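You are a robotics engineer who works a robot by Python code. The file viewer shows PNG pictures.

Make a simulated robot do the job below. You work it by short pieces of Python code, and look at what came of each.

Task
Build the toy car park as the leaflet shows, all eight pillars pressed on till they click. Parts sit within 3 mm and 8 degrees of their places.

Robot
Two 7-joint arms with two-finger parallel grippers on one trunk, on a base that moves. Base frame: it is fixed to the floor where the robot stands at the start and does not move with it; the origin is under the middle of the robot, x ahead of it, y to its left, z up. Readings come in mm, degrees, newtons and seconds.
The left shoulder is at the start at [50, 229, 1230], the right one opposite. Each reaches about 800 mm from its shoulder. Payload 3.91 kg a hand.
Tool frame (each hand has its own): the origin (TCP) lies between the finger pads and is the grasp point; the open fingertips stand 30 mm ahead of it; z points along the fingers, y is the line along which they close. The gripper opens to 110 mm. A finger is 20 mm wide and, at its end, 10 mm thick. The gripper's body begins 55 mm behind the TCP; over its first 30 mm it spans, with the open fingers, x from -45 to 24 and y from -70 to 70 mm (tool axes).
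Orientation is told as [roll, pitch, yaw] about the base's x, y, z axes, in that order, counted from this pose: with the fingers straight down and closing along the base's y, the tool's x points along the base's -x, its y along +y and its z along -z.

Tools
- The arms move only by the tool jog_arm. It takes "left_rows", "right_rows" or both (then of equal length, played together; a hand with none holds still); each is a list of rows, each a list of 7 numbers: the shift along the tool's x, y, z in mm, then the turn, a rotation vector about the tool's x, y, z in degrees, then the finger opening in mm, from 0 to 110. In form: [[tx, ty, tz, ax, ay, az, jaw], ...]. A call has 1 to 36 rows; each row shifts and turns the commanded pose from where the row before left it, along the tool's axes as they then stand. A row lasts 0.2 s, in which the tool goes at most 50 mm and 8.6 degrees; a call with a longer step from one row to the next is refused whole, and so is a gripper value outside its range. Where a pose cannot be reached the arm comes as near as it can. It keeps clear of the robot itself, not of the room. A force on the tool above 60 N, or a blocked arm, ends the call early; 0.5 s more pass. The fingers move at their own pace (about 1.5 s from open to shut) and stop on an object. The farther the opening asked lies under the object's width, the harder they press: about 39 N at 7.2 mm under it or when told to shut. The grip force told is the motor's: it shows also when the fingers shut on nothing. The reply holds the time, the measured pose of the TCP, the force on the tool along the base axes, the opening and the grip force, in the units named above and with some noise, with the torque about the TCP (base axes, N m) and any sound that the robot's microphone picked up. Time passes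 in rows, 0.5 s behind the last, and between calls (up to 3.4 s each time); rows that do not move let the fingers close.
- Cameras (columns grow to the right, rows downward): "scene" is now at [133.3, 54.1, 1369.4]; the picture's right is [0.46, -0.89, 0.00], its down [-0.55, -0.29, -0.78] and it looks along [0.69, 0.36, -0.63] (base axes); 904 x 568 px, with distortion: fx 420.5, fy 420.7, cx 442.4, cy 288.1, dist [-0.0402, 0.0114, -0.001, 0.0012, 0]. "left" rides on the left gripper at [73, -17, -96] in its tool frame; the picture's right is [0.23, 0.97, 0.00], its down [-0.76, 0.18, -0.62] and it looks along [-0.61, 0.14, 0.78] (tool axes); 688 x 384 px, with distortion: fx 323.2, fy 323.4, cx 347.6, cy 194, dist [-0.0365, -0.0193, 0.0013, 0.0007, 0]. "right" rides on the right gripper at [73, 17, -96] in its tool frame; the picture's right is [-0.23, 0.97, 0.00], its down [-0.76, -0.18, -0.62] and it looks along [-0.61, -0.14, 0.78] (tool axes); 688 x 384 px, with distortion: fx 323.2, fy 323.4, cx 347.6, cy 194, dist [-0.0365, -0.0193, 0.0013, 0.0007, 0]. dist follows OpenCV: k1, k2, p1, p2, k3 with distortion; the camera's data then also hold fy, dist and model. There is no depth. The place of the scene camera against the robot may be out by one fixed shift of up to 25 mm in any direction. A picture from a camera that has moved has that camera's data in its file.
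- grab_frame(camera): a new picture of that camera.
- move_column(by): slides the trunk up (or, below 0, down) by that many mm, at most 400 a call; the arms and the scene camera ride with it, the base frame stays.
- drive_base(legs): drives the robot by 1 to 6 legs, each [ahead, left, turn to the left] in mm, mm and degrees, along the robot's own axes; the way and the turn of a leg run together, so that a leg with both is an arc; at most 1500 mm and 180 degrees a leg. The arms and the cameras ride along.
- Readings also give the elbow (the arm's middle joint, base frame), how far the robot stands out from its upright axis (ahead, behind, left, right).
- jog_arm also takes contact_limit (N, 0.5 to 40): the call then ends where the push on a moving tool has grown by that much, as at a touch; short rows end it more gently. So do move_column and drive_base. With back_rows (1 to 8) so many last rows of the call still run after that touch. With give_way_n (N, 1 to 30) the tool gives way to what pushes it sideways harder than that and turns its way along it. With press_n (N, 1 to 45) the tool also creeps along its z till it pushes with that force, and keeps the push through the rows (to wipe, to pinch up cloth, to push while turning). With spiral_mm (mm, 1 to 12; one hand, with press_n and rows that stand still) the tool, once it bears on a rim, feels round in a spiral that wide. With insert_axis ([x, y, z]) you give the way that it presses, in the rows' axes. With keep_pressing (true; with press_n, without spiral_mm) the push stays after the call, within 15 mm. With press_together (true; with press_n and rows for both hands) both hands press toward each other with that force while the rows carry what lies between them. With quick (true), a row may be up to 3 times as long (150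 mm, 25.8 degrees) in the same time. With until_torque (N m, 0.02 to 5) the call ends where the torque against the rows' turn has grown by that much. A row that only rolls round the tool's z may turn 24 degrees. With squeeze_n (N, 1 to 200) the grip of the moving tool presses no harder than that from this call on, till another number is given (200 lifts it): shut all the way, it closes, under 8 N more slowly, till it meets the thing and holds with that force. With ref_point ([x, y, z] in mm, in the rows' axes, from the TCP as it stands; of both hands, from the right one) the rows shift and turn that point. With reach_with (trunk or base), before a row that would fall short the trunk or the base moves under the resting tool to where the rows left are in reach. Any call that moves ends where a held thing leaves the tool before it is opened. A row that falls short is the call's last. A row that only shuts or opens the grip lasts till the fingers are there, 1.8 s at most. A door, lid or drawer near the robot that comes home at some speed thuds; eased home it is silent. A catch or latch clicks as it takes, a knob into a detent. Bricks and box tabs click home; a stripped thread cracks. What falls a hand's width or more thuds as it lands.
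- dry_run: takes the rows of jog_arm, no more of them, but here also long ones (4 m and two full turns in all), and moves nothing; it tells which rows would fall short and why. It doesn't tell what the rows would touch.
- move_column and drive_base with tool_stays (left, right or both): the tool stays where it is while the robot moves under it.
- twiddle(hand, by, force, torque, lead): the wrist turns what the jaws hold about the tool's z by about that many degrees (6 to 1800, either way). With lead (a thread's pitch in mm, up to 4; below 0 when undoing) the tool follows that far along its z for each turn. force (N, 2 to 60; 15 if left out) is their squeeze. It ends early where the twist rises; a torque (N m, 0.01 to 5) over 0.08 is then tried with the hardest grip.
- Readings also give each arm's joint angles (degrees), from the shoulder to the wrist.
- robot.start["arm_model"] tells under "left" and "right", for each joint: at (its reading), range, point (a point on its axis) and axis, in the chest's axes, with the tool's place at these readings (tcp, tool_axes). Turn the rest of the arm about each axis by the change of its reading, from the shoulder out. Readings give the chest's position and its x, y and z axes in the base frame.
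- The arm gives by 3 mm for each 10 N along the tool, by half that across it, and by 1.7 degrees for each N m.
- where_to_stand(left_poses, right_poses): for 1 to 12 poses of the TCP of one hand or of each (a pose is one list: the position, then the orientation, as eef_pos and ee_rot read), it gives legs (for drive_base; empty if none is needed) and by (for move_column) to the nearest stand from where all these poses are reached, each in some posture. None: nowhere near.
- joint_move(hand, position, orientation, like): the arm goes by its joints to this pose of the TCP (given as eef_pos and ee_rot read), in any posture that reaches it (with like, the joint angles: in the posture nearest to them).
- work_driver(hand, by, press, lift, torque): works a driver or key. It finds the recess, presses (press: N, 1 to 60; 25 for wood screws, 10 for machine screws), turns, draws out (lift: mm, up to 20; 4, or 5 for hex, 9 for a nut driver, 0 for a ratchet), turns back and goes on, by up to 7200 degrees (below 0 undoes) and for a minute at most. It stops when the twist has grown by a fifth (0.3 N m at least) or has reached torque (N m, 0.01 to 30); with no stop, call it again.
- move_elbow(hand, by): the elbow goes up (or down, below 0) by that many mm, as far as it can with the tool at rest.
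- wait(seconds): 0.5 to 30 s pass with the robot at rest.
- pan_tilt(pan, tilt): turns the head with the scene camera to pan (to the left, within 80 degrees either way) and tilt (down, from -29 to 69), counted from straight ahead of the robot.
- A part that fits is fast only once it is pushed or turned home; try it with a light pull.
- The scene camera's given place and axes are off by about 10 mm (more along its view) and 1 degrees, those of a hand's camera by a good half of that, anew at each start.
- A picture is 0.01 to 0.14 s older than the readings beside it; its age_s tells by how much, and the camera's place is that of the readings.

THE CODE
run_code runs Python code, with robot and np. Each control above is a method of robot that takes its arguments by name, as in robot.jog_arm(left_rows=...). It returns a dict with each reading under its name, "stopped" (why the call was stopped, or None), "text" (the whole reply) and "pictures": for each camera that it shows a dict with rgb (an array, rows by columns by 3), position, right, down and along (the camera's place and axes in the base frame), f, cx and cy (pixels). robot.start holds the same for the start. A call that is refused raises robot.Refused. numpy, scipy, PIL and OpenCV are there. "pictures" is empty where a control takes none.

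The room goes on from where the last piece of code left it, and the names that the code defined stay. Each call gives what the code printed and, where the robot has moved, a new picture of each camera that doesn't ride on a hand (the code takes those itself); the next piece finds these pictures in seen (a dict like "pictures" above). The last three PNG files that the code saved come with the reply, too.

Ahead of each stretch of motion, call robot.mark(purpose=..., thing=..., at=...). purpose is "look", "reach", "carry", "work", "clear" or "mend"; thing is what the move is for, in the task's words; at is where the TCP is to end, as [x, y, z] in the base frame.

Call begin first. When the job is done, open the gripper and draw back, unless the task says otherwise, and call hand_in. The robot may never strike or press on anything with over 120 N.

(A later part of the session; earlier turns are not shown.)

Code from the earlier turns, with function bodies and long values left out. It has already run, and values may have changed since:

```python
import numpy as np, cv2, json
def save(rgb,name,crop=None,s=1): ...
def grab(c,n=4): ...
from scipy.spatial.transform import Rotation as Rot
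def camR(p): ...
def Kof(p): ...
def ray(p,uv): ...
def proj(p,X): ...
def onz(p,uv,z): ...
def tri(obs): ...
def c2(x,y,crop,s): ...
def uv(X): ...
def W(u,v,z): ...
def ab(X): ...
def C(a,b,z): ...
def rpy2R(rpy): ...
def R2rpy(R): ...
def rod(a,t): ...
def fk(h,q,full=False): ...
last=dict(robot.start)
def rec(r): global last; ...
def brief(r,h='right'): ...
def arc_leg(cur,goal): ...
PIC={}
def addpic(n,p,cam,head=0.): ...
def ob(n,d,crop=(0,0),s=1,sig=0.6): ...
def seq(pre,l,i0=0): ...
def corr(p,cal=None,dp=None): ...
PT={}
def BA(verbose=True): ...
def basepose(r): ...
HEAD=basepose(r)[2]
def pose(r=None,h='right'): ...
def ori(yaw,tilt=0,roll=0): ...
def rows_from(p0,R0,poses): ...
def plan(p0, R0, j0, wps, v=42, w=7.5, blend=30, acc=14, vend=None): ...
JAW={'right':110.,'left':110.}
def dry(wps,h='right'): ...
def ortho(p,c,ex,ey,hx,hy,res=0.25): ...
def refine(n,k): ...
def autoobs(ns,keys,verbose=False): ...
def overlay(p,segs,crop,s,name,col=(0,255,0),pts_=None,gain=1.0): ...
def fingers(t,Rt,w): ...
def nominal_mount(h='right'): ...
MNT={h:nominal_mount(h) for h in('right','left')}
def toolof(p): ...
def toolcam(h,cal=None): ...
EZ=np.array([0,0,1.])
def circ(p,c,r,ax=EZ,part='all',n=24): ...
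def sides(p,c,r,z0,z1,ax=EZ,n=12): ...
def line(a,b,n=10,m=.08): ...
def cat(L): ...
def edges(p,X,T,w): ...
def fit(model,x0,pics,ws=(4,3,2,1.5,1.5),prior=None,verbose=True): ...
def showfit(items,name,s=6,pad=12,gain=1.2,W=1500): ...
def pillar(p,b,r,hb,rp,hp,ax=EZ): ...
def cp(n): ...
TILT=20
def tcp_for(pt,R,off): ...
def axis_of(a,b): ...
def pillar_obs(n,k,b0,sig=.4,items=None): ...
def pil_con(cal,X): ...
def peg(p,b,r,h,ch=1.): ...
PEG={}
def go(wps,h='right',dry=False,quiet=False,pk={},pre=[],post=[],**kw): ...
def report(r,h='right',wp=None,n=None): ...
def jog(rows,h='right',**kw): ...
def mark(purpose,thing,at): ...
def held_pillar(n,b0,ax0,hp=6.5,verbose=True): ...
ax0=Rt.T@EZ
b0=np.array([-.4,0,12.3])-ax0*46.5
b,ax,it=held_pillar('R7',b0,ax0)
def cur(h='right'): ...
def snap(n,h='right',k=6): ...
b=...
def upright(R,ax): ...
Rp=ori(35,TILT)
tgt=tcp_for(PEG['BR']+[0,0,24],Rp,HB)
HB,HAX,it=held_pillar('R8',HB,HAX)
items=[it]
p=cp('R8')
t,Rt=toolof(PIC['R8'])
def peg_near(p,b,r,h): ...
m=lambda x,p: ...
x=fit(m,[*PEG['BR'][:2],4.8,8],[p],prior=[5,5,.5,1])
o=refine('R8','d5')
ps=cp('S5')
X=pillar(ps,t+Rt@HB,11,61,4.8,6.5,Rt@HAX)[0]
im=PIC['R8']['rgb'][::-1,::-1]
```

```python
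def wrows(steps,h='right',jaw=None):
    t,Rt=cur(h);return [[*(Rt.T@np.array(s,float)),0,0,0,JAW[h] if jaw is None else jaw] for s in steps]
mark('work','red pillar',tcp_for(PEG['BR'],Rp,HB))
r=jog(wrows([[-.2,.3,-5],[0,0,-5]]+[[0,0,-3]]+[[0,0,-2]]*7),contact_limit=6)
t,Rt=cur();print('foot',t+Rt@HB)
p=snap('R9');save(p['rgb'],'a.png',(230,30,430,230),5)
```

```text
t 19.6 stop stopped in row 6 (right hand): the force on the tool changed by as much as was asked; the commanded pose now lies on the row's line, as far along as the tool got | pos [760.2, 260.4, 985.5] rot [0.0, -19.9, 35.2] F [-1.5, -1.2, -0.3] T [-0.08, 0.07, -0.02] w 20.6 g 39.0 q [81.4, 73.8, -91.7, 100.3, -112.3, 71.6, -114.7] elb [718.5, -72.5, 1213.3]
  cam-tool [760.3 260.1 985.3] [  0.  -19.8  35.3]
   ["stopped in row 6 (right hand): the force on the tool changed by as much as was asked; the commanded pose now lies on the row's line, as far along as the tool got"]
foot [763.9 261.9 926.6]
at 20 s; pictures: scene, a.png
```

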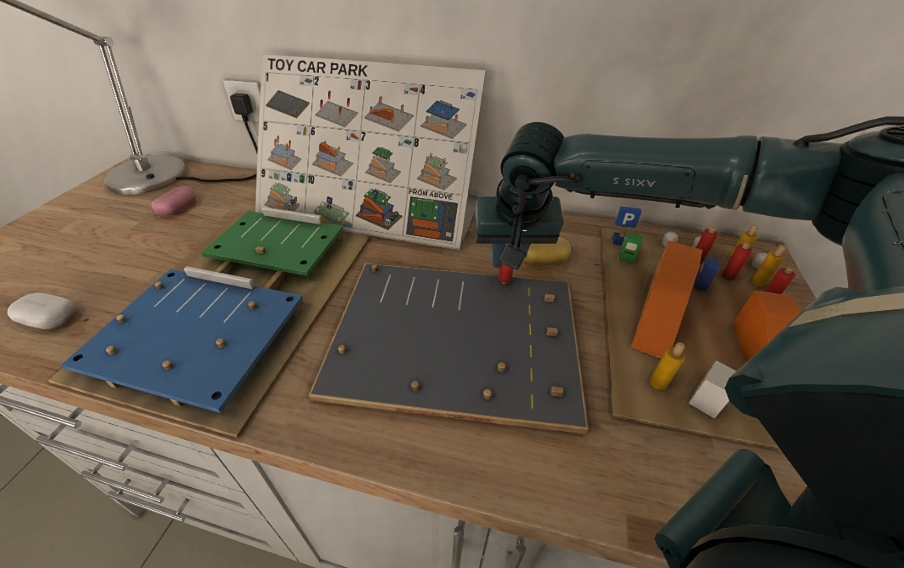

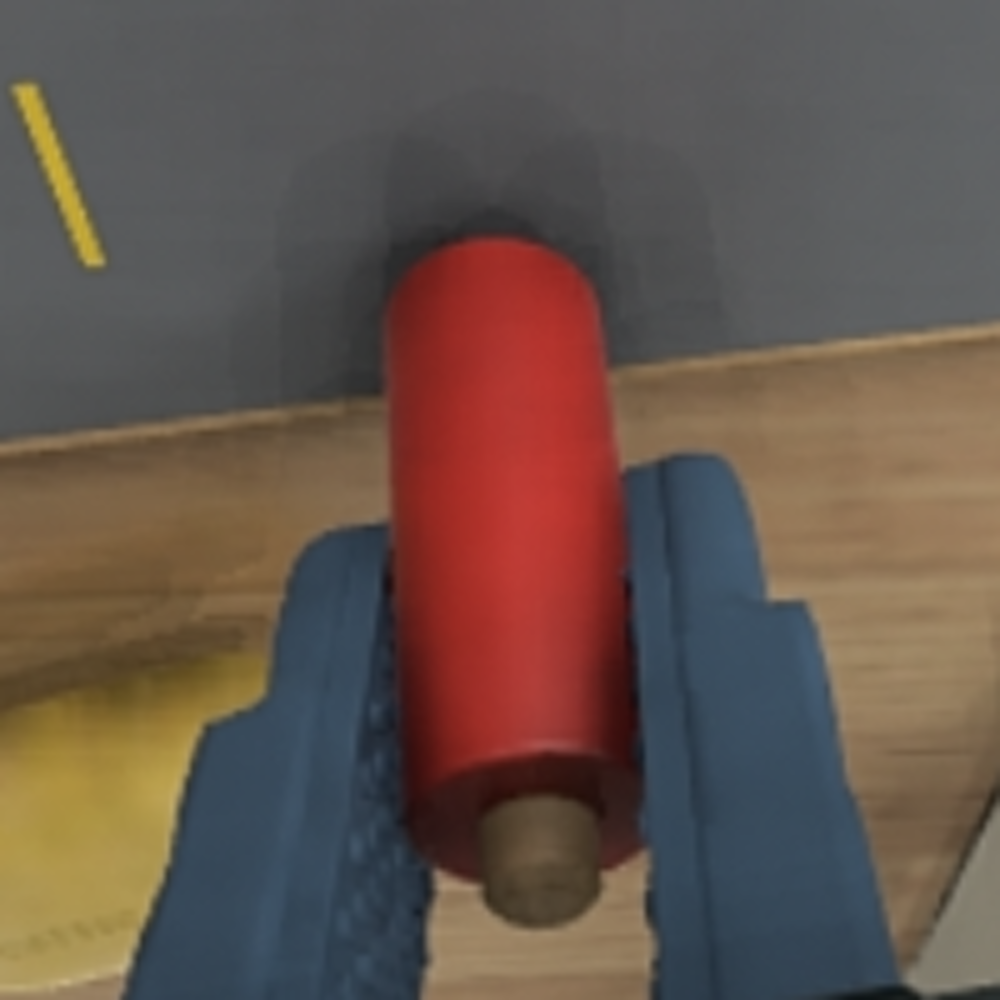

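```python
def press(n=22,sp=3,h='right',rows=3,**kw):
    t,Rt=cur(h);axd=[float(x) for x in Rt.T@(-EZ)]
    if sp: kw['spiral_mm']=sp
    return jog([[0,0,0,0,0,0,JAW[h]]]*rows,h,press_n=n,insert_axis=axd,**kw)
r=press(22,3)
t,Rt=cur();print('foot',t+Rt@HB)
p=snap('R10');b,ax,it=held_pillar('R10',HB,HAX);showfit([it],'a.png',pad=40,s=5)
```

```text
t 22.2 stop stopped in row 3 (right hand): it sank and bears again, or is held from two sides; the commanded pose is now the measured one | pos [759.9, 258.8, 978.9] rot [-0.1, -20.1, 35.3] F [-0.7, -0.7, 0.7] T [0.03, 0.01, 0.02] w 20.6 g 38.7 q [80.3, 73.7, -91.6, 100.4, -113.3, 70.7, -114.2] elb [717.2, -71.4, 1212.6]
  cam-tool [759.6 259.5 978.7] [ -0.1 -20.2  35.4]
   ['the right tool went since the first touch: [-0.5, -0.1, -0.8]', 'heard: snap', 'stopped in row 3 (right hand): it sank and bears again, or is held from two sides; the commanded pose is now the measured one']
foot [763.6 261.4 920.1]
[16.56 -0.48 55.24 -0.57  0.05] +- [0.16 0.09 0.61 0.35 0.12] [('R10', 60, 68)]
at 22 s; pictures: scene, a.png
```

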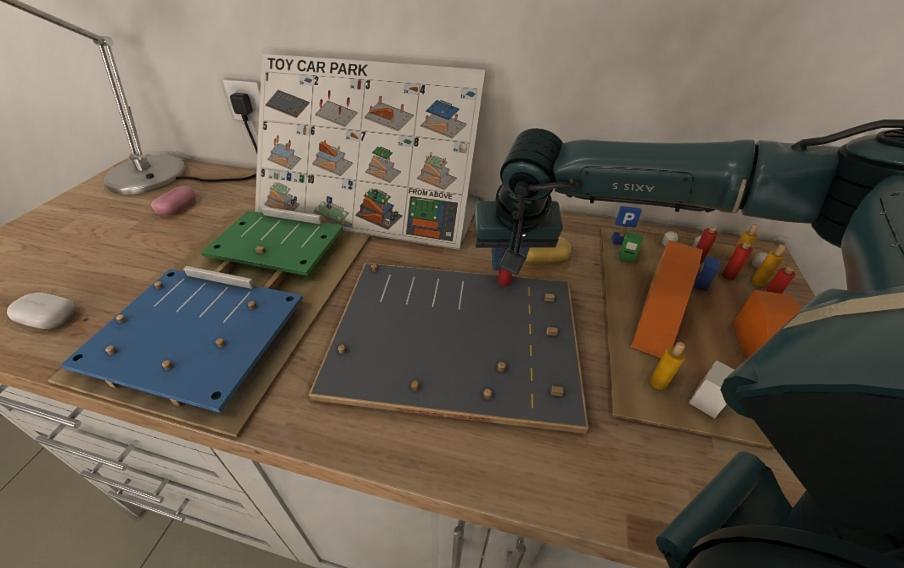

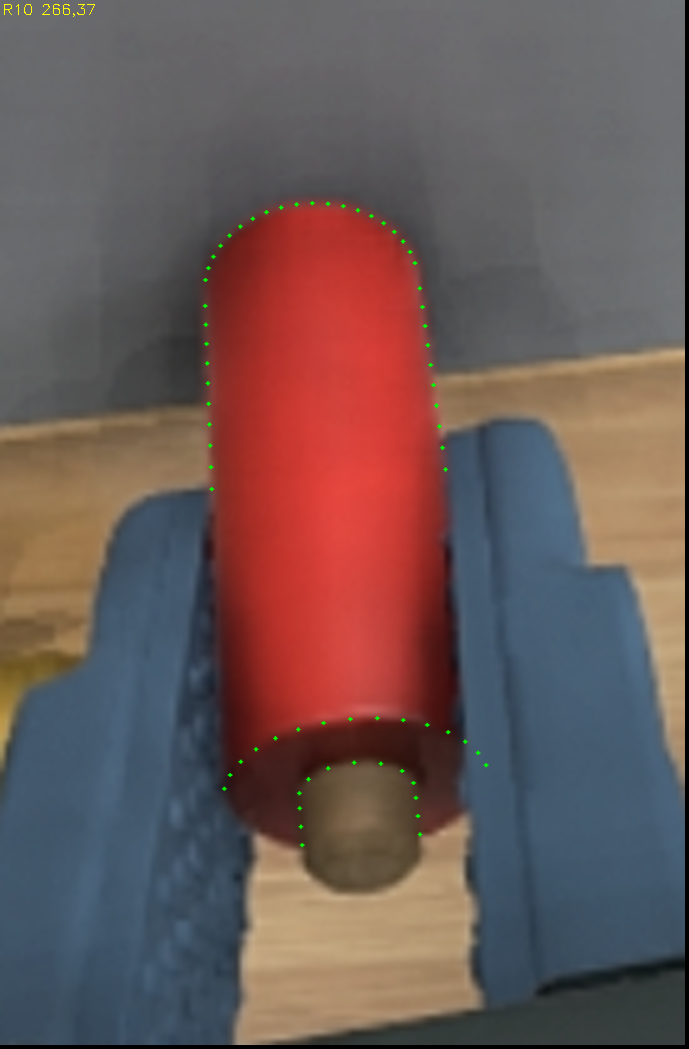

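```python
r=jog(wrows([[0,0,.6]]*5),contact_limit=3)
t,Rt=cur();print('foot',t+Rt@HB)
p=snap('R11')
a=PIC['R10']['rgb'].astype(int);b=PIC['R11']['rgb'].astype(int)
save(np.clip(128+3*(b-a),0,255).astype(np.uint8),'a.png',None,2)
```

```text
t 23.9 stop stopped in row 5 (right hand): the force on the tool changed by as much as was asked; the commanded pose now lies on the row's line, as far along as the tool got | pos [760.0, 258.9, 978.9] rot [0.1, -20.1, 35.4] F [-3.0, -1.9, 0.3] T [0.11, 0.01, 0.0] w 20.6 g 39.4 q [80.2, 73.7, -91.6, 100.4, -113.3, 70.6, -114.3] elb [720.2, -74.3, 1210.9]
  cam-tool [759.7 259.6 978.8] [ -0.  -20.2  35.4]
   ["stopped in row 5 (right hand): the force on the tool changed by as much as was asked; the commanded pose now lies on the row's line, as far along as the tool got"]
foot [763.6 261.5 920.1]
at 24 s; pictures: scene, a.png
```

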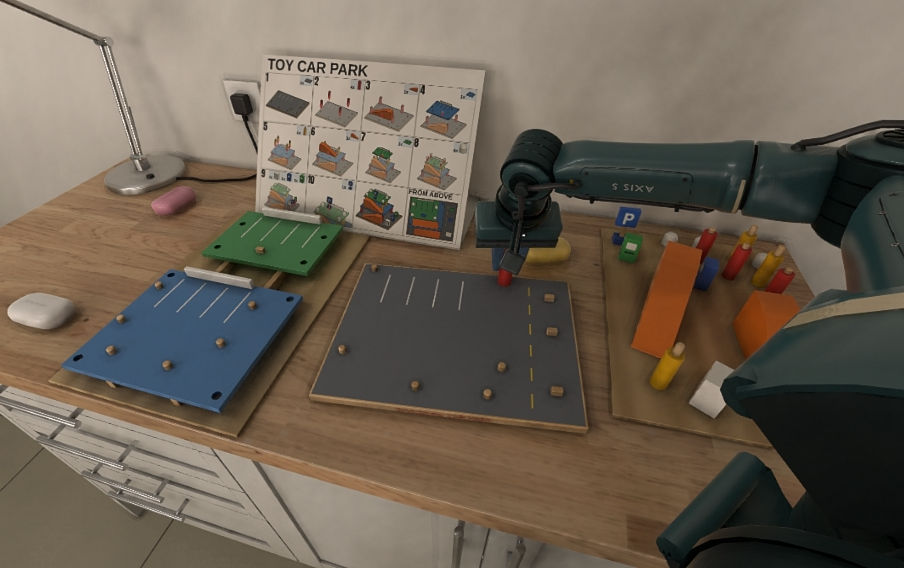

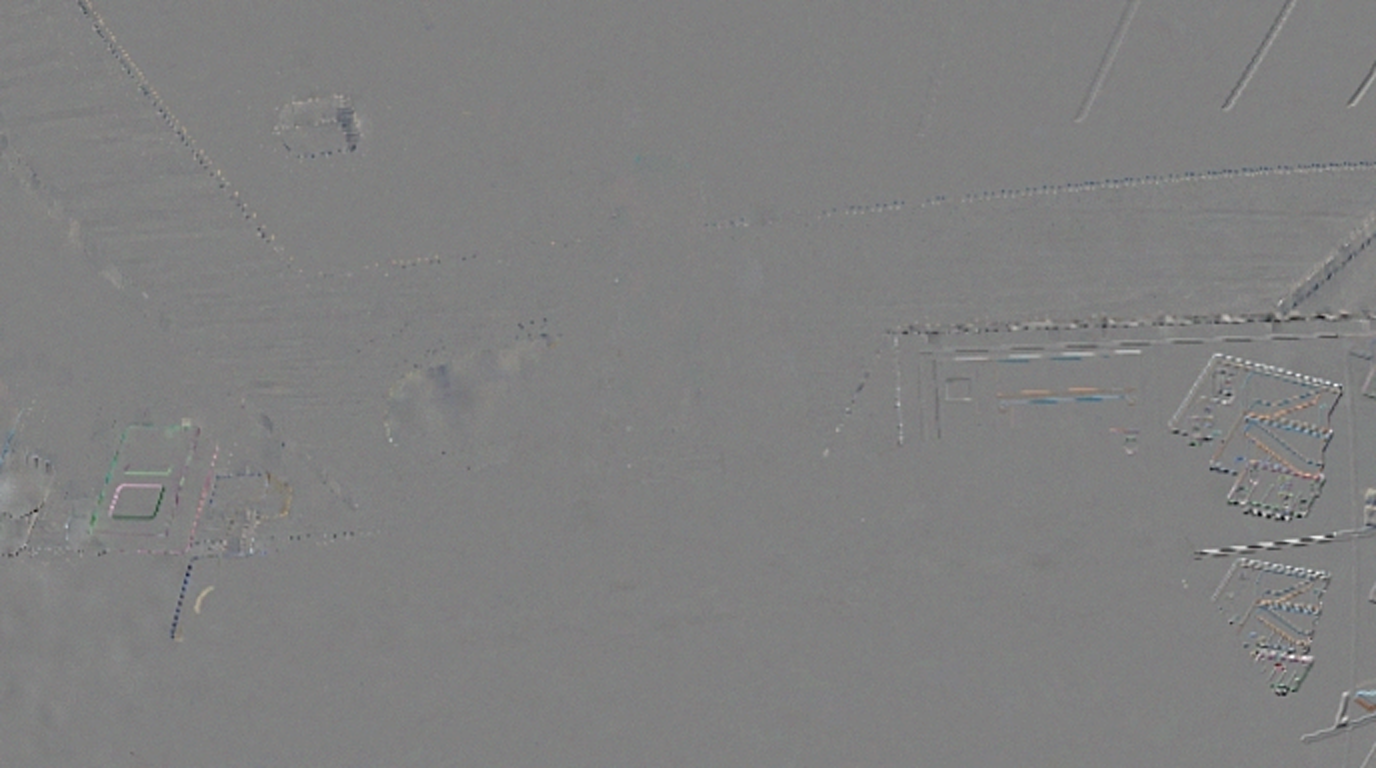

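```python
t,Rt=cur()
def pillar_grasp(xy,yaw,z=957.5,tilt=None):
    R=ori(yaw,TILT if tilt is None else tilt);return tcp_for([xy[0],xy[1],z],R,[0,0,15]),R
g,Rg=pillar_grasp(PT['R4b'],8,958)
mark('clear','red pillar',t+[0,0,60])
jog([[0,0,0,0,0,0,36]])
mark('reach','red pillar',g)
go([(t+[0,0,70],Rt,36),(np.array([g[0]-15,g[1]+15,t[2]+70]),Rg,36),(g+[0,0,45],Rg,36),(g,Rg,36)],pk=dict(v=42,blend=22,vend=6))
def check_pillar(n,k,z=910.5,name='a.png'):
    snap(n);p=cp(n);hp=6.5 if k[0]=='R' else 15.5
    m=lambda x,p:pillar(p,np.array([x[0],x[1],x[2]]),11,61,4.8,hp)
    x=fit(m,[*PT[k+'b'][:2],z],[p],ws=(8,5,3,2,1.5),prior=[5,5,2]);t,Rt=toolof(PIC[n])
    ax=Rt.T@EZ;b=Rt.T@(x-t);print('foot in tool',b,'axis at z=15',b+ax*(15-b[2])/ax[2])
    showfit([(p,m(x,p)[0])],name,s=4,pad=60);return b,ax
b0,ax0=check_pillar('R12','R4')
```

```text
t 24.4 stop None | pos [760.3, 260.7, 978.8] rot [0.1, -20.1, 35.4] F [-0.1, -0.1, 0.0] T [0.0, 0.02, 0.0] w 35.6 g 0.1 q [80.2, 73.7, -91.6, 100.2, -113.3, 70.6, -114.4] elb [720.2, -74.3, 1210.9]
  cam-tool [760.8 260.7 979. ] [ -0.  -20.1  35.4]
t 28.3 stop None | pos [967.4, -105.9, 971.1] rot [0.0, -20.0, 7.9] F [-0.4, 0.9, -0.5] T [0.0, 0.0, 0.0] w 35.6 g 0.2 q [86.3, 111.3, -103.2, 77.1, -95.2, 56.4, -149.6] elb [653.8, -261.5, 1230.8]
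  cam-tool [ 967.7 -105.4  970.9] [ -0. -20.   8.] rows 18 err [-0.5  0.2 -1.2] [-0. -0.  0.]
[ 972.81 -102.32  911.37] +- [0.19 0.04 0.16] [('R12', 63, 74)]
foot in tool [15.2  2.4 57.8] axis at z=15 [-0.4  2.4 15. ]
at 28 s; pictures: scene, a.png
```

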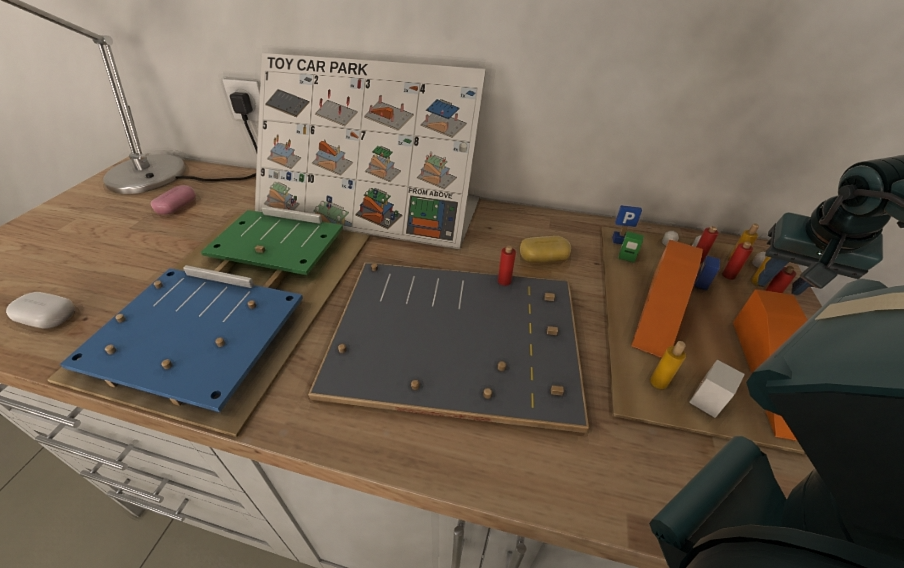

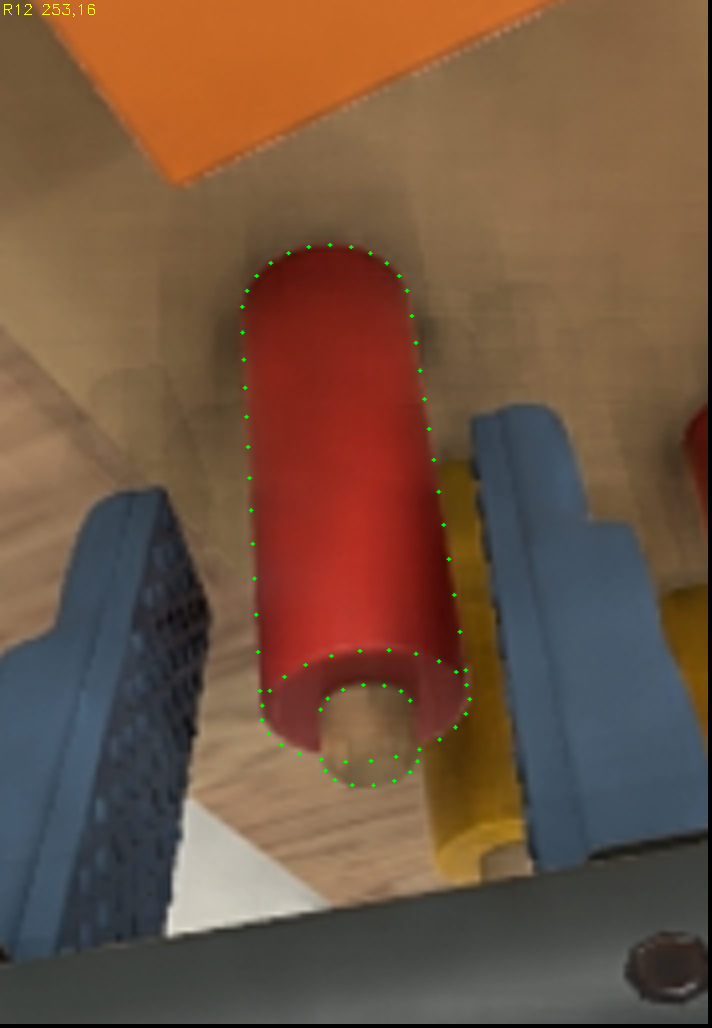

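```python
ZP=919.5
for k in PEG:
    PEG[k][2]=ZP
jog([[0,2.4,0,0,0,0,30],[0,0,0,0,0,0,0]])
snap('R13');b0[1]=0
def held_pillar(n,b0,ax0,hp=6.5,verbose=True,tp=.5):
    p=toolcam('right');p['rgb']=PIC[n]['rgb'];p['name']=n
    e1=np.cross([0,1.,0],ax0);e1/=np.linalg.norm(e1);e2=np.cross(ax0,e1)
    def axf(x): a=ax0+e1*x[3]/60+e2*x[4]/60;return a/np.linalg.norm(a)
    def m(x,p):
        b=x[:3];ax=axf(x);return cat([sides(p,b,11,2,27,ax,10),circ(p,b,11,ax,'near',40),circ(p,b+ax*61,11,ax,'near',30),circ(p,b+ax*61,4.8,ax,'near',14),sides(p,b+ax*61,4.8,1,min(hp-2,6),ax,3)])
    x=fit(m,[*b0,0,0],[p],ws=(5,3,2,1.5),prior=[1.5,1,1.5,tp,1],verbose=verbose)
    return x[:3],axf(x),(p,m(x,p)[0])
HB,HAX,it=held_pillar('R13',b0,ax0,tp=.2);print(HB,HAX*100)
def carry_pillar(peg_,yaw,zc,thing,hover=24,mid=None):
    t,Rt=cur();Rp=ori(yaw,TILT);tgt=tcp_for(peg_+[0,0,hover],Rp,HB)
    mark('carry',thing,tcp_for(peg_,Rp,HB));d=t-tgt;d[2]=0;d/=np.linalg.norm(d)
    zc=max(zc,tgt[2]+30)
    w=[(np.array([t[0],t[1],zc]),Rt,0)]+(mid or [])+[(np.array([tgt[0],tgt[1],zc])+d*45,Rp,0),(tgt+[0,0,20],Rp,0),(tgt,Rp,0)]
    return go(w,pk=dict(v=44,blend=28,vend=7))
carry_pillar(PEG['BL'],60,1075,'red pillar')
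def aim(n,peg_,hp=6.5,name='a.png'):
    global HB,HAX
    snap(n);HB,HAX,it=held_pillar(n,HB,HAX,hp,tp=.3);p=cp(n);t,Rt=toolof(PIC[n])
    m=lambda x,p:cat([sides(p,np.array([x[0],x[1],peg_[2]]),5,.5,6.5,n=6),circ(p,np.array([x[0],x[1],peg_[2]]),5,EZ,'near',40)])
    x=fit(m,peg_[:2],[p],ws=(7,5,3,2,1.5),prior=[4,4]);f=t+Rt@HB
    print('peg',x,'foot',f,'lean',Rt@HAX*100,'d',x-f[:2]);showfit([it,(p,m(x,p)[0])],name,s=5,pad=25)
    return x-f[:2],f[2]-peg_[2]
d,hz=aim('R14',PEG['BL']);save(PIC['R14']['rgb'][::-1,::-1],'b.png',None,2)
```

```text
t 29.0 stop None | pos [967.4, -104.1, 971.8] rot [0.0, -20.0, 7.9] F [0.3, 0.3, -0.8] T [0.0, 0.01, -0.01] w 20.7 g 39.4 q [86.2, 111.1, -103.1, 77.3, -95.4, 56.5, -149.1] elb [649.8, -261.0, 1230.6]
  cam-tool [ 967.1 -103.8  971.5] [ -0.1 -20.    8. ]
[14.5  -0.63 57.72  0.07 -0.07] +- [0.13 0.08 0.36 0.18 0.11] [('R13', 58, 68)]
[14.5 -0.6 57.7] [-34.3  -0.1 -93.9]
t 33.9 stop None | pos [661.9, 449.6, 1003.3] rot [0.0, -20.0, 59.8] F [-0.6, 0.7, -0.5] T [0.01, -0.01, -0.01] w 20.7 g 39.1 q [82.5, 40.7, -86.2, 73.5, -109.0, 72.7, -135.6] elb [672.6, 96.1, 1199.0]
  cam-tool [ 662.5  449.7 1003.8] [ -0.  -20.   59.9] rows 23 err [0.5 0.2 1.2] [-0.  -0.  -0.2]
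[14.55 -0.43 57.61 -0.08 -0.02] +- [0.14 0.07 0.42 0.22 0.11] [('R14', 63, 68)]
[668.36 457.24] +- [0.08 0.08] [('R14', 24, 32)]
peg [668.4 457.2] foot [665.9 454.7 944.7] lean [  0.1  -0.  100. ] d [2.5 2.5]
at 34 s; pictures: scene, a.png, b.png
```

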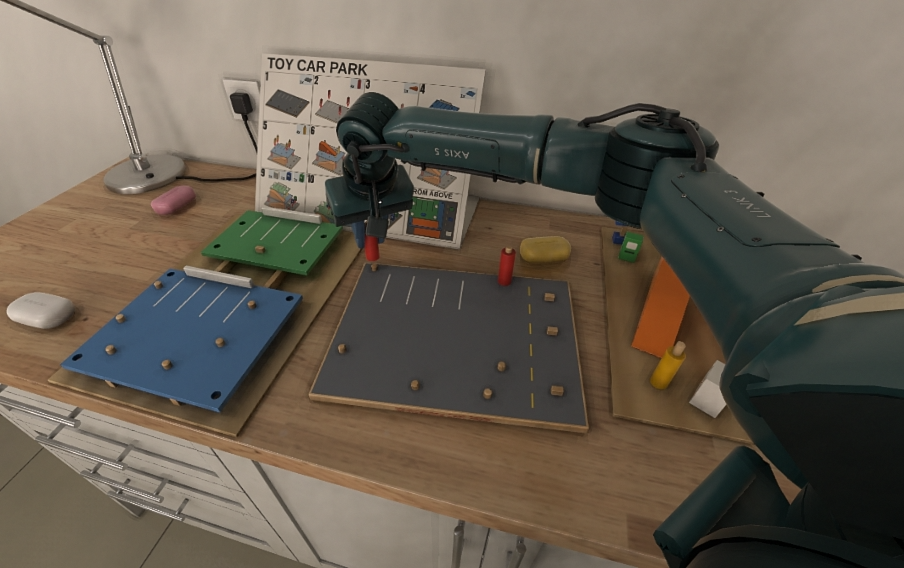

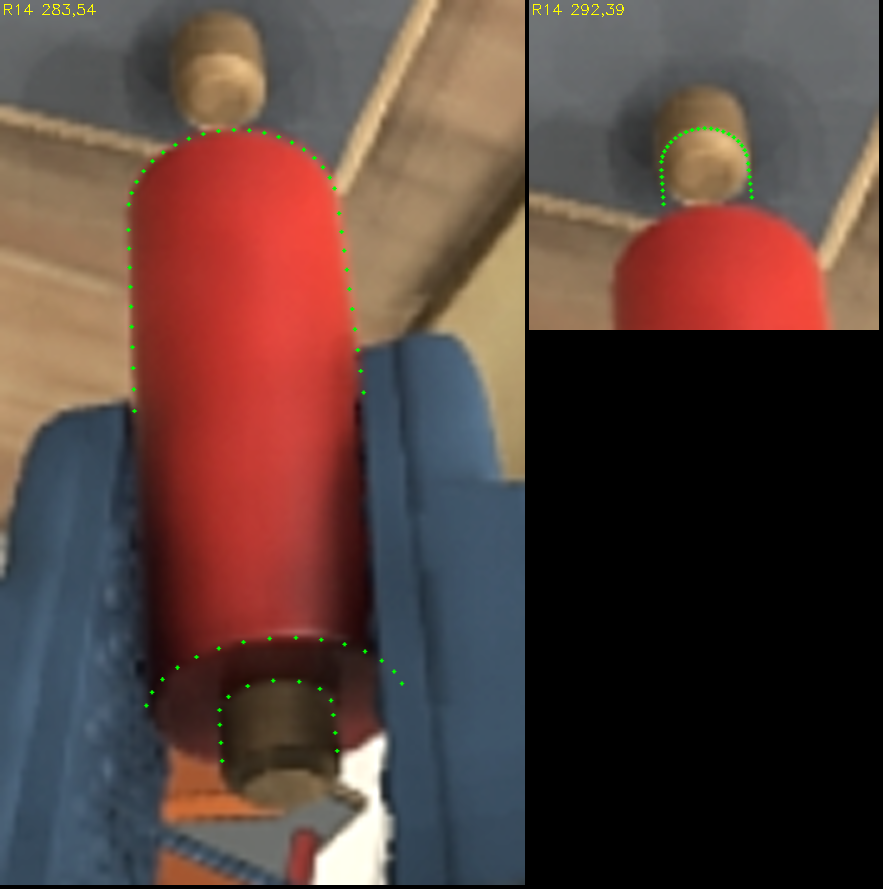

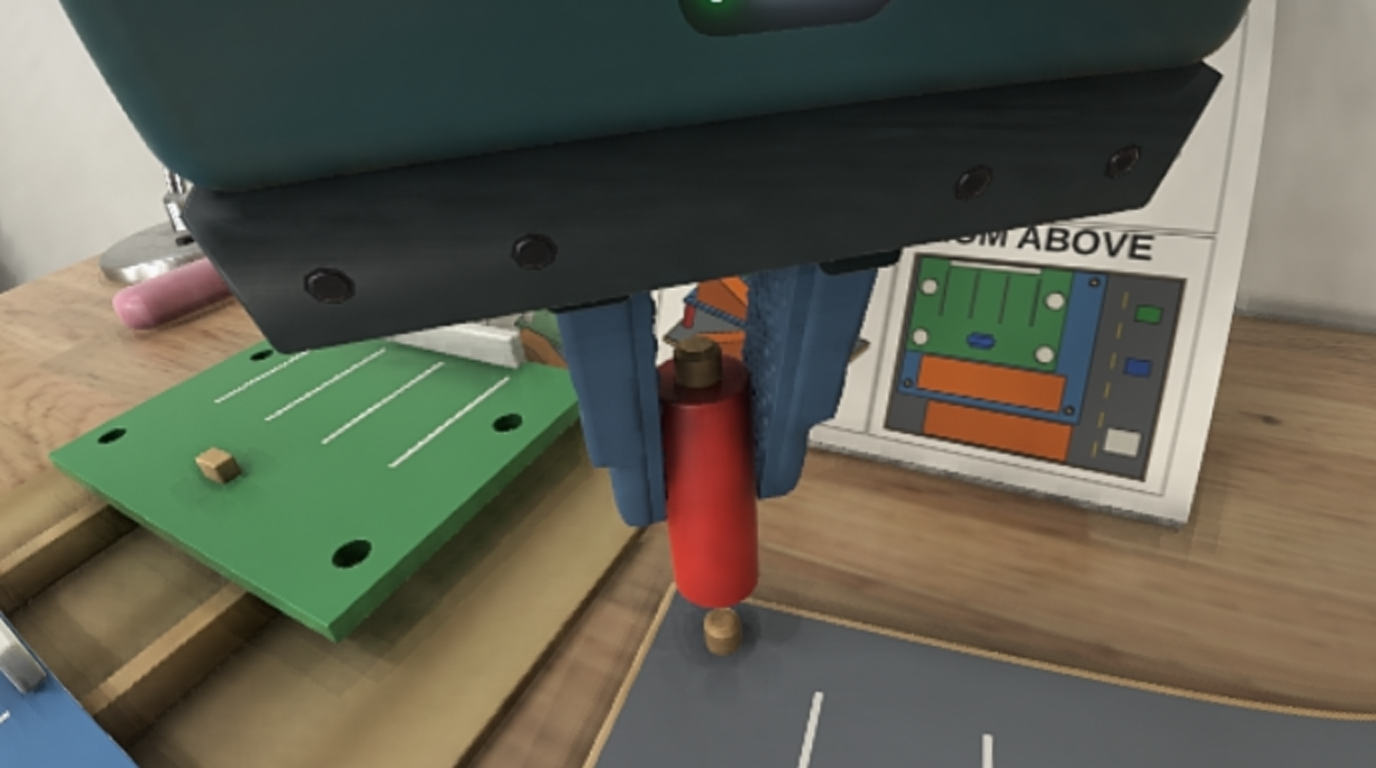

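```python
def peg_out(p,b,r=5,h=8,far=True):
    L=[sides(p,b,r,.5,h-1.5,n=6),circ(p,b,r,EZ,'near',40)]
    if far: L.append(circ(p,b+EZ*h,r-1,EZ,'far',16))
    return cat(L)
def find_peg(p,b,rng=7,far=False,r=5,h=8):
    im=p['rgb'].astype(np.float32);s=cv2.GaussianBlur((im[...,0]-im[...,2])/(im.sum(2)+30),(0,0),.7);best=(-9,None)
    X,T=peg_out(p,b,r,h,False)
    u=proj(p,X);c=proj(p,b+EZ*3)[0];d=proj(p,X+.2*T)-u;d/=np.linalg.norm(d,axis=1)[:,None];nr=np.stack([-d[:,1],d[:,0]],1);nr*=np.sign(((u-c)*nr).sum(1))[:,None]
    for dx in np.arange(-rng,rng+.1,.5):
        for dy in np.arange(-rng,rng+.1,.5):
            uu=proj(p,X+[dx,dy,0]);a=(uu-1.5*nr).astype(np.float32)[None];o=(uu+1.5*nr).astype(np.float32)[None]
            sc=np.clip(cv2.remap(s,a[...,0],a[...,1],1)-cv2.remap(s,o[...,0],o[...,1],1),-.2,.15).mean()
            if sc>best[0]: best=(sc,b[:2]+[dx,dy])
    m=lambda x,p:peg_out(p,np.array([x[0],x[1],b[2]]),r,h,far)
    x=fit(m,best[1],[p],ws=(2,1.5,1.5),prior=[2,2]);return np.array([*x,b[2]]),(p,m(x,p)[0])
def aim(n,peg_,hp=6.5,name='a.png',new=True):
    global HB,HAX
    if new: snap(n)
    HB,HAX,it=held_pillar(n,HB,HAX,hp,tp=.3);p=cp(n);t,Rt=toolof(PIC[n])
    x,it2=find_peg(p,peg_);f=t+Rt@HB
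    print('peg',x,'foot',f,'lean',Rt@HAX*100,'d',(x-f)[:2]);showfit([it,it2],name,s=5,pad=25)
    return (x-f)[:2],f[2]-peg_[2]
d,hz=aim('R14',PEG['BL'],new=False)
print(find_peg(cp('R8'),PEG['BR'])[0])
for k in ['ghFL','ghFR','ghBR']: print(k,refine('R14',k),PT[k])
```

```text
[14.57 -0.42 57.51 -0.06  0.01] +- [0.14 0.07 0.42 0.22 0.11] [('R14', 63, 68)]
[664.96 453.05] +- [0.07 0.09] [('R14', 31, 32)]
peg [665.  453.1 919.5] foot [665.8 454.7 944.8] lean [  0.1  -0.1 100. ] d [-0.9 -1.6]
[763.87 262.05] +- [0.07 0.06] [('R8', 32, 32)]
[763.9 262.1 919.5]
ghFL (array([631.5, 165.5]), (np.float64(11.0), np.float64(12.000000000000284)), array([539.9, 711.3, 933.5])) [541.3 707.8 933.5]
ghFR (array([511.6, 106.7]), (np.float64(12.000000000000227), np.float64(12.250000000000142)), array([598.2, 551.8, 933.5])) [598.7 550.6 933.5]
ghBR (array([433.7, 172.1]), (np.float64(12.250000000000227), np.float64(12.250000000000227)), array([669.7, 577.6, 933.5])) [669.  576.5 933.5]
at 34 s; pictures: a.png
```

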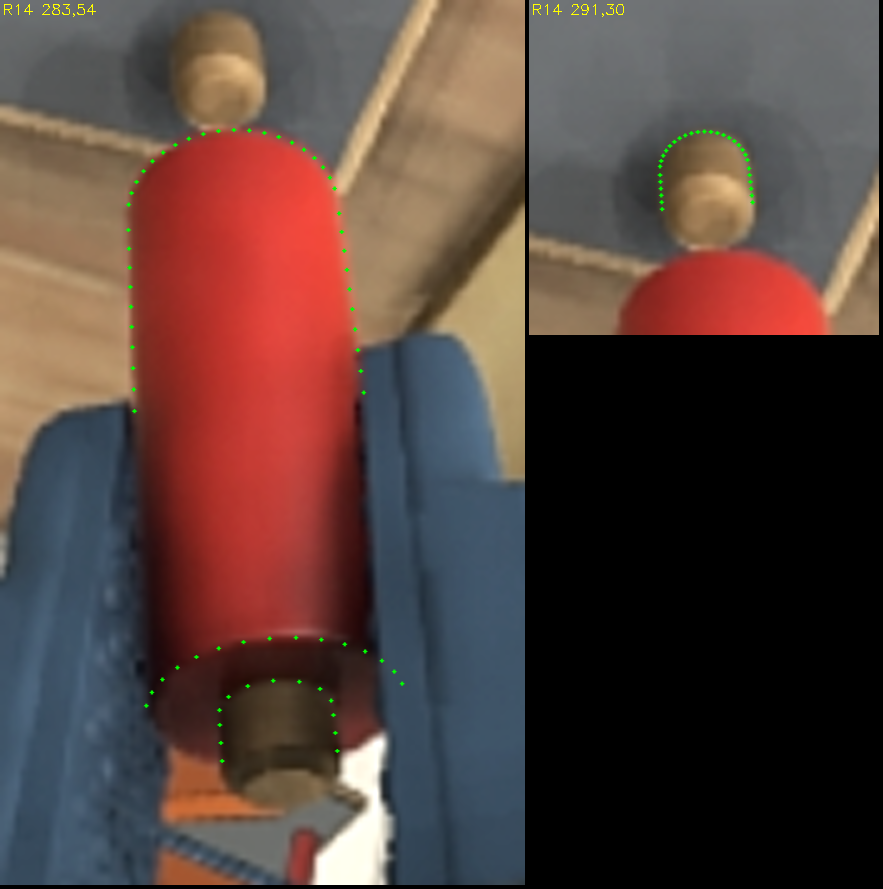

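```python
def seat(d,hz,thing,n=22,sp=3,stop=10.5):
    t,Rt=cur();mark('work',thing,t+[d[0],d[1],-hz]);dz=hz-stop
    jog(wrows([[d[0]*.7,d[1]*.7,-dz*.4],[d[0]*.3,d[1]*.3,-dz*.4],[0,0,-dz*.2]]))
    r=press(n,sp);t,Rt=cur();print('foot',t+Rt@HB);return r
r=seat(d,hz,'red pillar')
```

```text
t 35.0 stop None | pos [662.8, 447.9, 987.2] rot [0.0, -20.0, 59.8] F [0.4, -0.2, 0.3] T [0.02, -0.01, -0.02] w 20.7 g 39.1 q [81.1, 40.9, -86.7, 73.7, -109.8, 71.2, -135.0] elb [673.4, 94.4, 1191.8]
  cam-tool [662.3 448.1 988.1] [ -0.1 -20.   59.8]
t 37.5 stop stopped in row 3 (right hand): it sank and bears again, or is held from two sides; the commanded pose is now the measured one | pos [661.2, 448.3, 980.0] rot [-0.1, -20.1, 59.9] F [-1.9, -3.7, 3.6] T [-0.12, 0.1, 0.02] w 20.7 g 38.9 q [80.2, 40.4, -86.9, 72.9, -110.3, 70.1, -135.0] elb [670.5, 95.4, 1188.1]
  cam-tool [661.2 448.5 979.8] [ -0.1 -20.1  59.9]
   ['the right tool went since the first touch: [-0.1, 0.2, -0.8]', 'heard: snap', 'stopped in row 3 (right hand): it sank and bears again, or is held from two sides; the commanded pose is now the measured one']
foot [664.7 453.4 920.7]
at 38 s; pictures: scene
```

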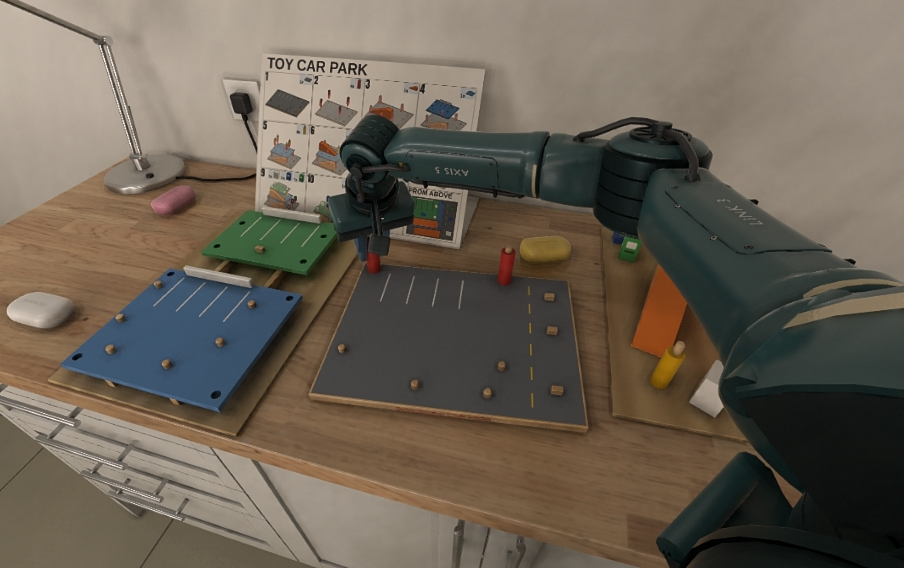

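```python
def tug():
    t0,_=cur();f0=last['right_contact_force'][2]
    r=jog(wrows([[0,0,.7]]*6),contact_limit=float(max(f0,0)+3.5));t1,_=cur();print('rose',t1[2]-t0[2]);return r['stopped'] is not None
ok=tug();assert ok
ZP=920.2
for k in PEG: PEG[k][2]=ZP
def release_to(g,Rg,thing,nxt,jaw=36,zc=1050,open0=36,mid=[],top=45):
    t,Rt=cur();mark('clear',thing,[t[0],t[1],zc]);jog([[0,0,0,0,0,0,open0]])
    mark('reach',nxt,g);d=t-g;d[2]=0;d/=np.linalg.norm(d)
    w=[(np.array([t[0],t[1],zc]),Rt,open0)]+mid+[(np.array([g[0],g[1],max(zc,g[2]+top+15)])+d*25,Rg,jaw),(g+[0,0,top],Rg,jaw),(g,Rg,jaw)]
    return go(w,pk=dict(v=44,blend=22,vend=6))
g,Rg=pillar_grasp(PT['R3b']+[0,1,0],8,958.5)
release_to(g,Rg,'red pillar','red pillar',35)
b0,ax0=check_pillar('R15','R3')
```

```text
t 39.2 stop None | pos [662.8, 448.8, 980.0] rot [-0.1, -20.2, 59.7] F [-0.3, -2.2, -5.1] T [0.09, -0.03, -0.03] w 20.7 g 38.8 q [80.3, 40.6, -86.9, 73.3, -110.5, 70.2, -134.7] elb [670.1, 97.3, 1189.3]
  cam-tool [662.6 449.1 980.3] [ -0.1 -20.2  59.8]
rose 0.591877633760646
Traceback (most recent call last):
  File "code34", line 4, in <module>
    ok=tug();assert ok
                    ^^
AssertionError
at 39 s; pictures: scene
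```

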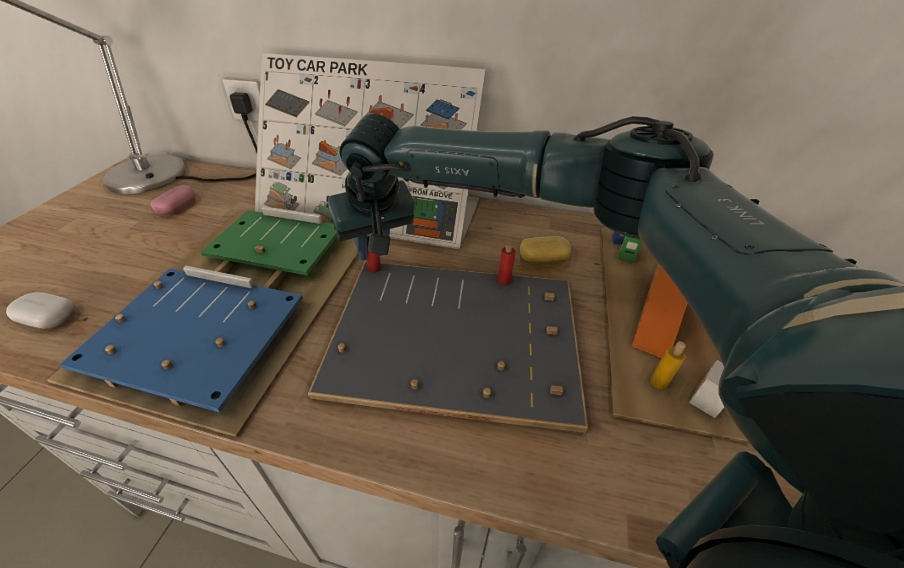

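```python
def tug():
    t0,_=cur();f0=last['right_contact_force'][2]
    r=jog(wrows([[0,0,.7]]*6),contact_limit=float(max(f0,0)+3.5));t1,_=cur();print('rose',t1[2]-t0[2])
    return (r['stopped'] is not None or r['right_contact_force'][2]<-2.5) and t1[2]-t0[2]<2.5
ZP=920.2
for k in PEG: PEG[k][2]=ZP
def release_to(g,Rg,thing,nxt,jaw=36,zc=1050,open0=36,mid=[],top=45):
    t,Rt=cur();mark('clear',thing,[t[0],t[1],zc]);jog([[0,0,0,0,0,0,open0]])
    mark('reach',nxt,g);d=t-g;d[2]=0;d/=np.linalg.norm(d)
    w=[(np.array([t[0],t[1],zc]),Rt,open0)]+mid+[(np.array([g[0],g[1],max(zc,g[2]+top+15)])+d*25,Rg,jaw),(g+[0,0,top],Rg,jaw),(g,Rg,jaw)]
    return go(w,pk=dict(v=44,blend=22,vend=6))
g,Rg=pillar_grasp(PT['R3b']+[0,1,0],8,958.5)
release_to(g,Rg,'red pillar','red pillar',35)
b0,ax0=check_pillar('R15','R3')
```

```text
t 40.7 stop None | pos [661.0, 449.0, 981.1] rot [-0.1, -20.1, 59.8] F [-0.3, 0.4, 0.4] T [0.0, 0.02, 0.01] w 35.4 g 0.1 q [80.4, 40.5, -86.8, 73.2, -110.3, 70.4, -134.8] elb [671.8, 99.5, 1191.1]
  cam-tool [661.2 449.6 981.6] [ -0.2 -20.1  59.8]
t 45.3 stop None | pos [1016.2, 10.3, 973.5] rot [0.0, -20.1, 8.1] F [-0.2, 0.3, 0.2] T [0.0, 0.05, -0.01] w 35.4 g 0.1 q [69.2, 89.3, -85.8, 57.9, -92.4, 58.5, -147.1] elb [709.5, -156.8, 1221.3]
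  cam-tool [1017.4   10.9  973. ] [ -0.1 -20.2   8.2] rows 21 err [ 1.1 -0.9  0.4] [-0.1 -0.2  0.1]
[1020.34   11.19  911.52] +- [0.19 0.04 0.16] [('R15', 54, 74)]
foot in tool [18.4 -0.1 58.7] axis at z=15 [ 2.3 -0.1 15. ]
at 45 s; pictures: scene, a.png
```

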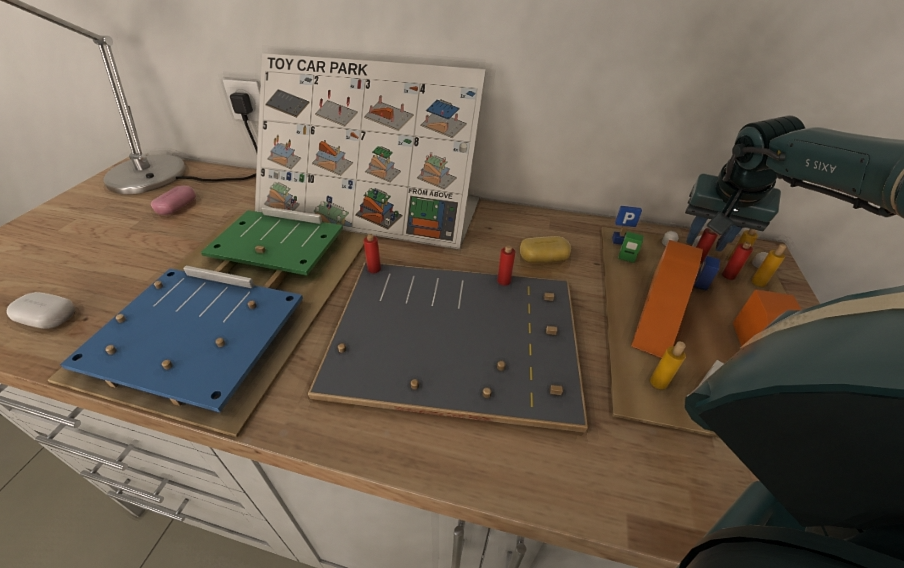

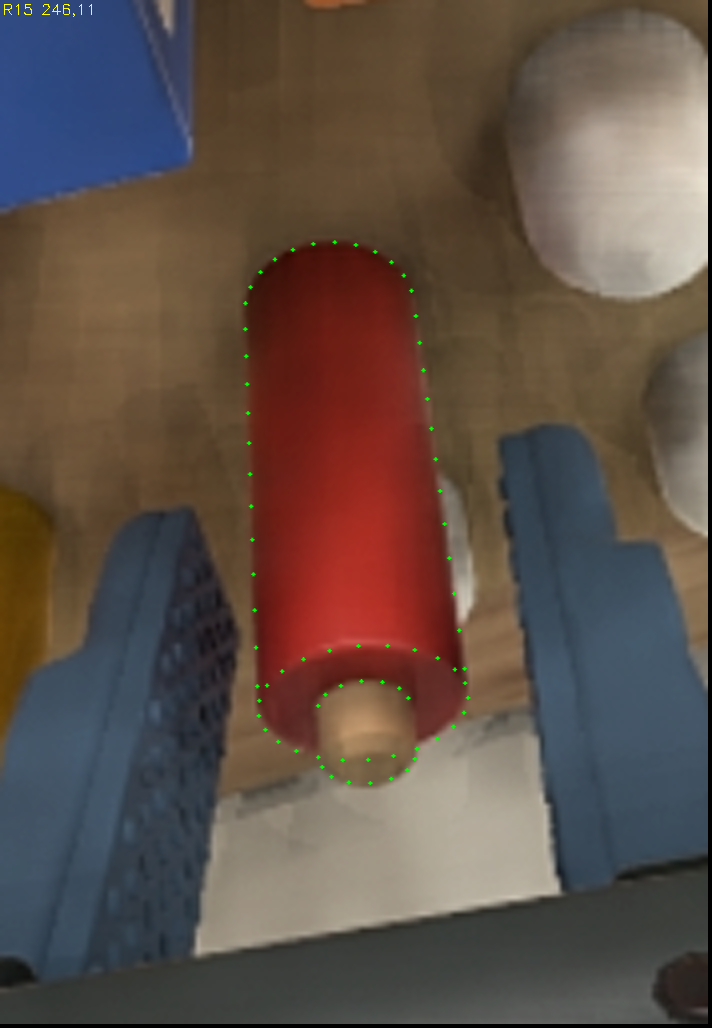

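```python
def grip_pillar(n,b0,ax0,hp=6.5,jaw=30):
    global HB,HAX
    c=b0+ax0*(15-b0[2])/ax0[2];s=np.array([c[0] if abs(c[0])>1.2 else 0,c[1]+.4 if abs(c[1]+.4)>.7 else 0,0])
    jog(([[*s,0,0,0,jaw]] if s.any() else [])+[[0,0,0,0,0,0,0]])
    b=b0-s;b[1]=-.4;snap(n);HB,HAX,it=held_pillar(n,b,ax0,hp,tp=.2)
    assert 19<last['right_width']<23
grip_pillar('R16',b0,ax0)
carry_pillar(PEG['FL']+[-1,-1,0],65,1078,'red pillar')
d,hz=aim('R17',PEG['FL'])
```

```text
t 46.0 stop None | pos [1015.2, 10.4, 972.7] rot [0.0, -20.1, 8.1] F [0.1, -0.4, 0.6] T [0.0, 0.04, 0.03] w 20.5 g 39.2 q [69.0, 89.7, -85.8, 58.9, -92.7, 58.3, -146.3] elb [705.1, -158.5, 1224.8]
  cam-tool [1014.9   10.8  972.4] [ -0.1 -20.1   8.2]
[16.21 -0.25 58.47 -0.02 -0.15] +- [0.13 0.09 0.37 0.18 0.12] [('R16', 56, 68)]
t 50.7 stop None | pos [507.4, 371.5, 1004.5] rot [0.0, -19.9, 64.7] F [-0.1, -0.3, -0.5] T [0.0, -0.01, -0.02] w 20.5 g 39.2 q [76.0, 42.3, -80.9, 108.6, -118.6, 85.9, -109.9] elb [675.1, 86.6, 1173.2]
  cam-tool [ 506.5  371.7 1004.9] [  0.  -19.9  64.6] rows 22 err [1.5 2.1 0.2] [-0.1  0.  -0.4]
[16.23 -0.39 58.49 -0.03  0.1 ] +- [0.13 0.07 0.41 0.22 0.11] [('R17', 61, 68)]
[510.25 374.86] +- [0.07 0.09] [('R17', 28, 32)]
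peg [510.2 374.9 920.2] foot [508.9 375.8 944.4] lean [  0.4   0.2 100. ] d [ 1.3 -0.9]
at 51 s; pictures: scene, a.png
```

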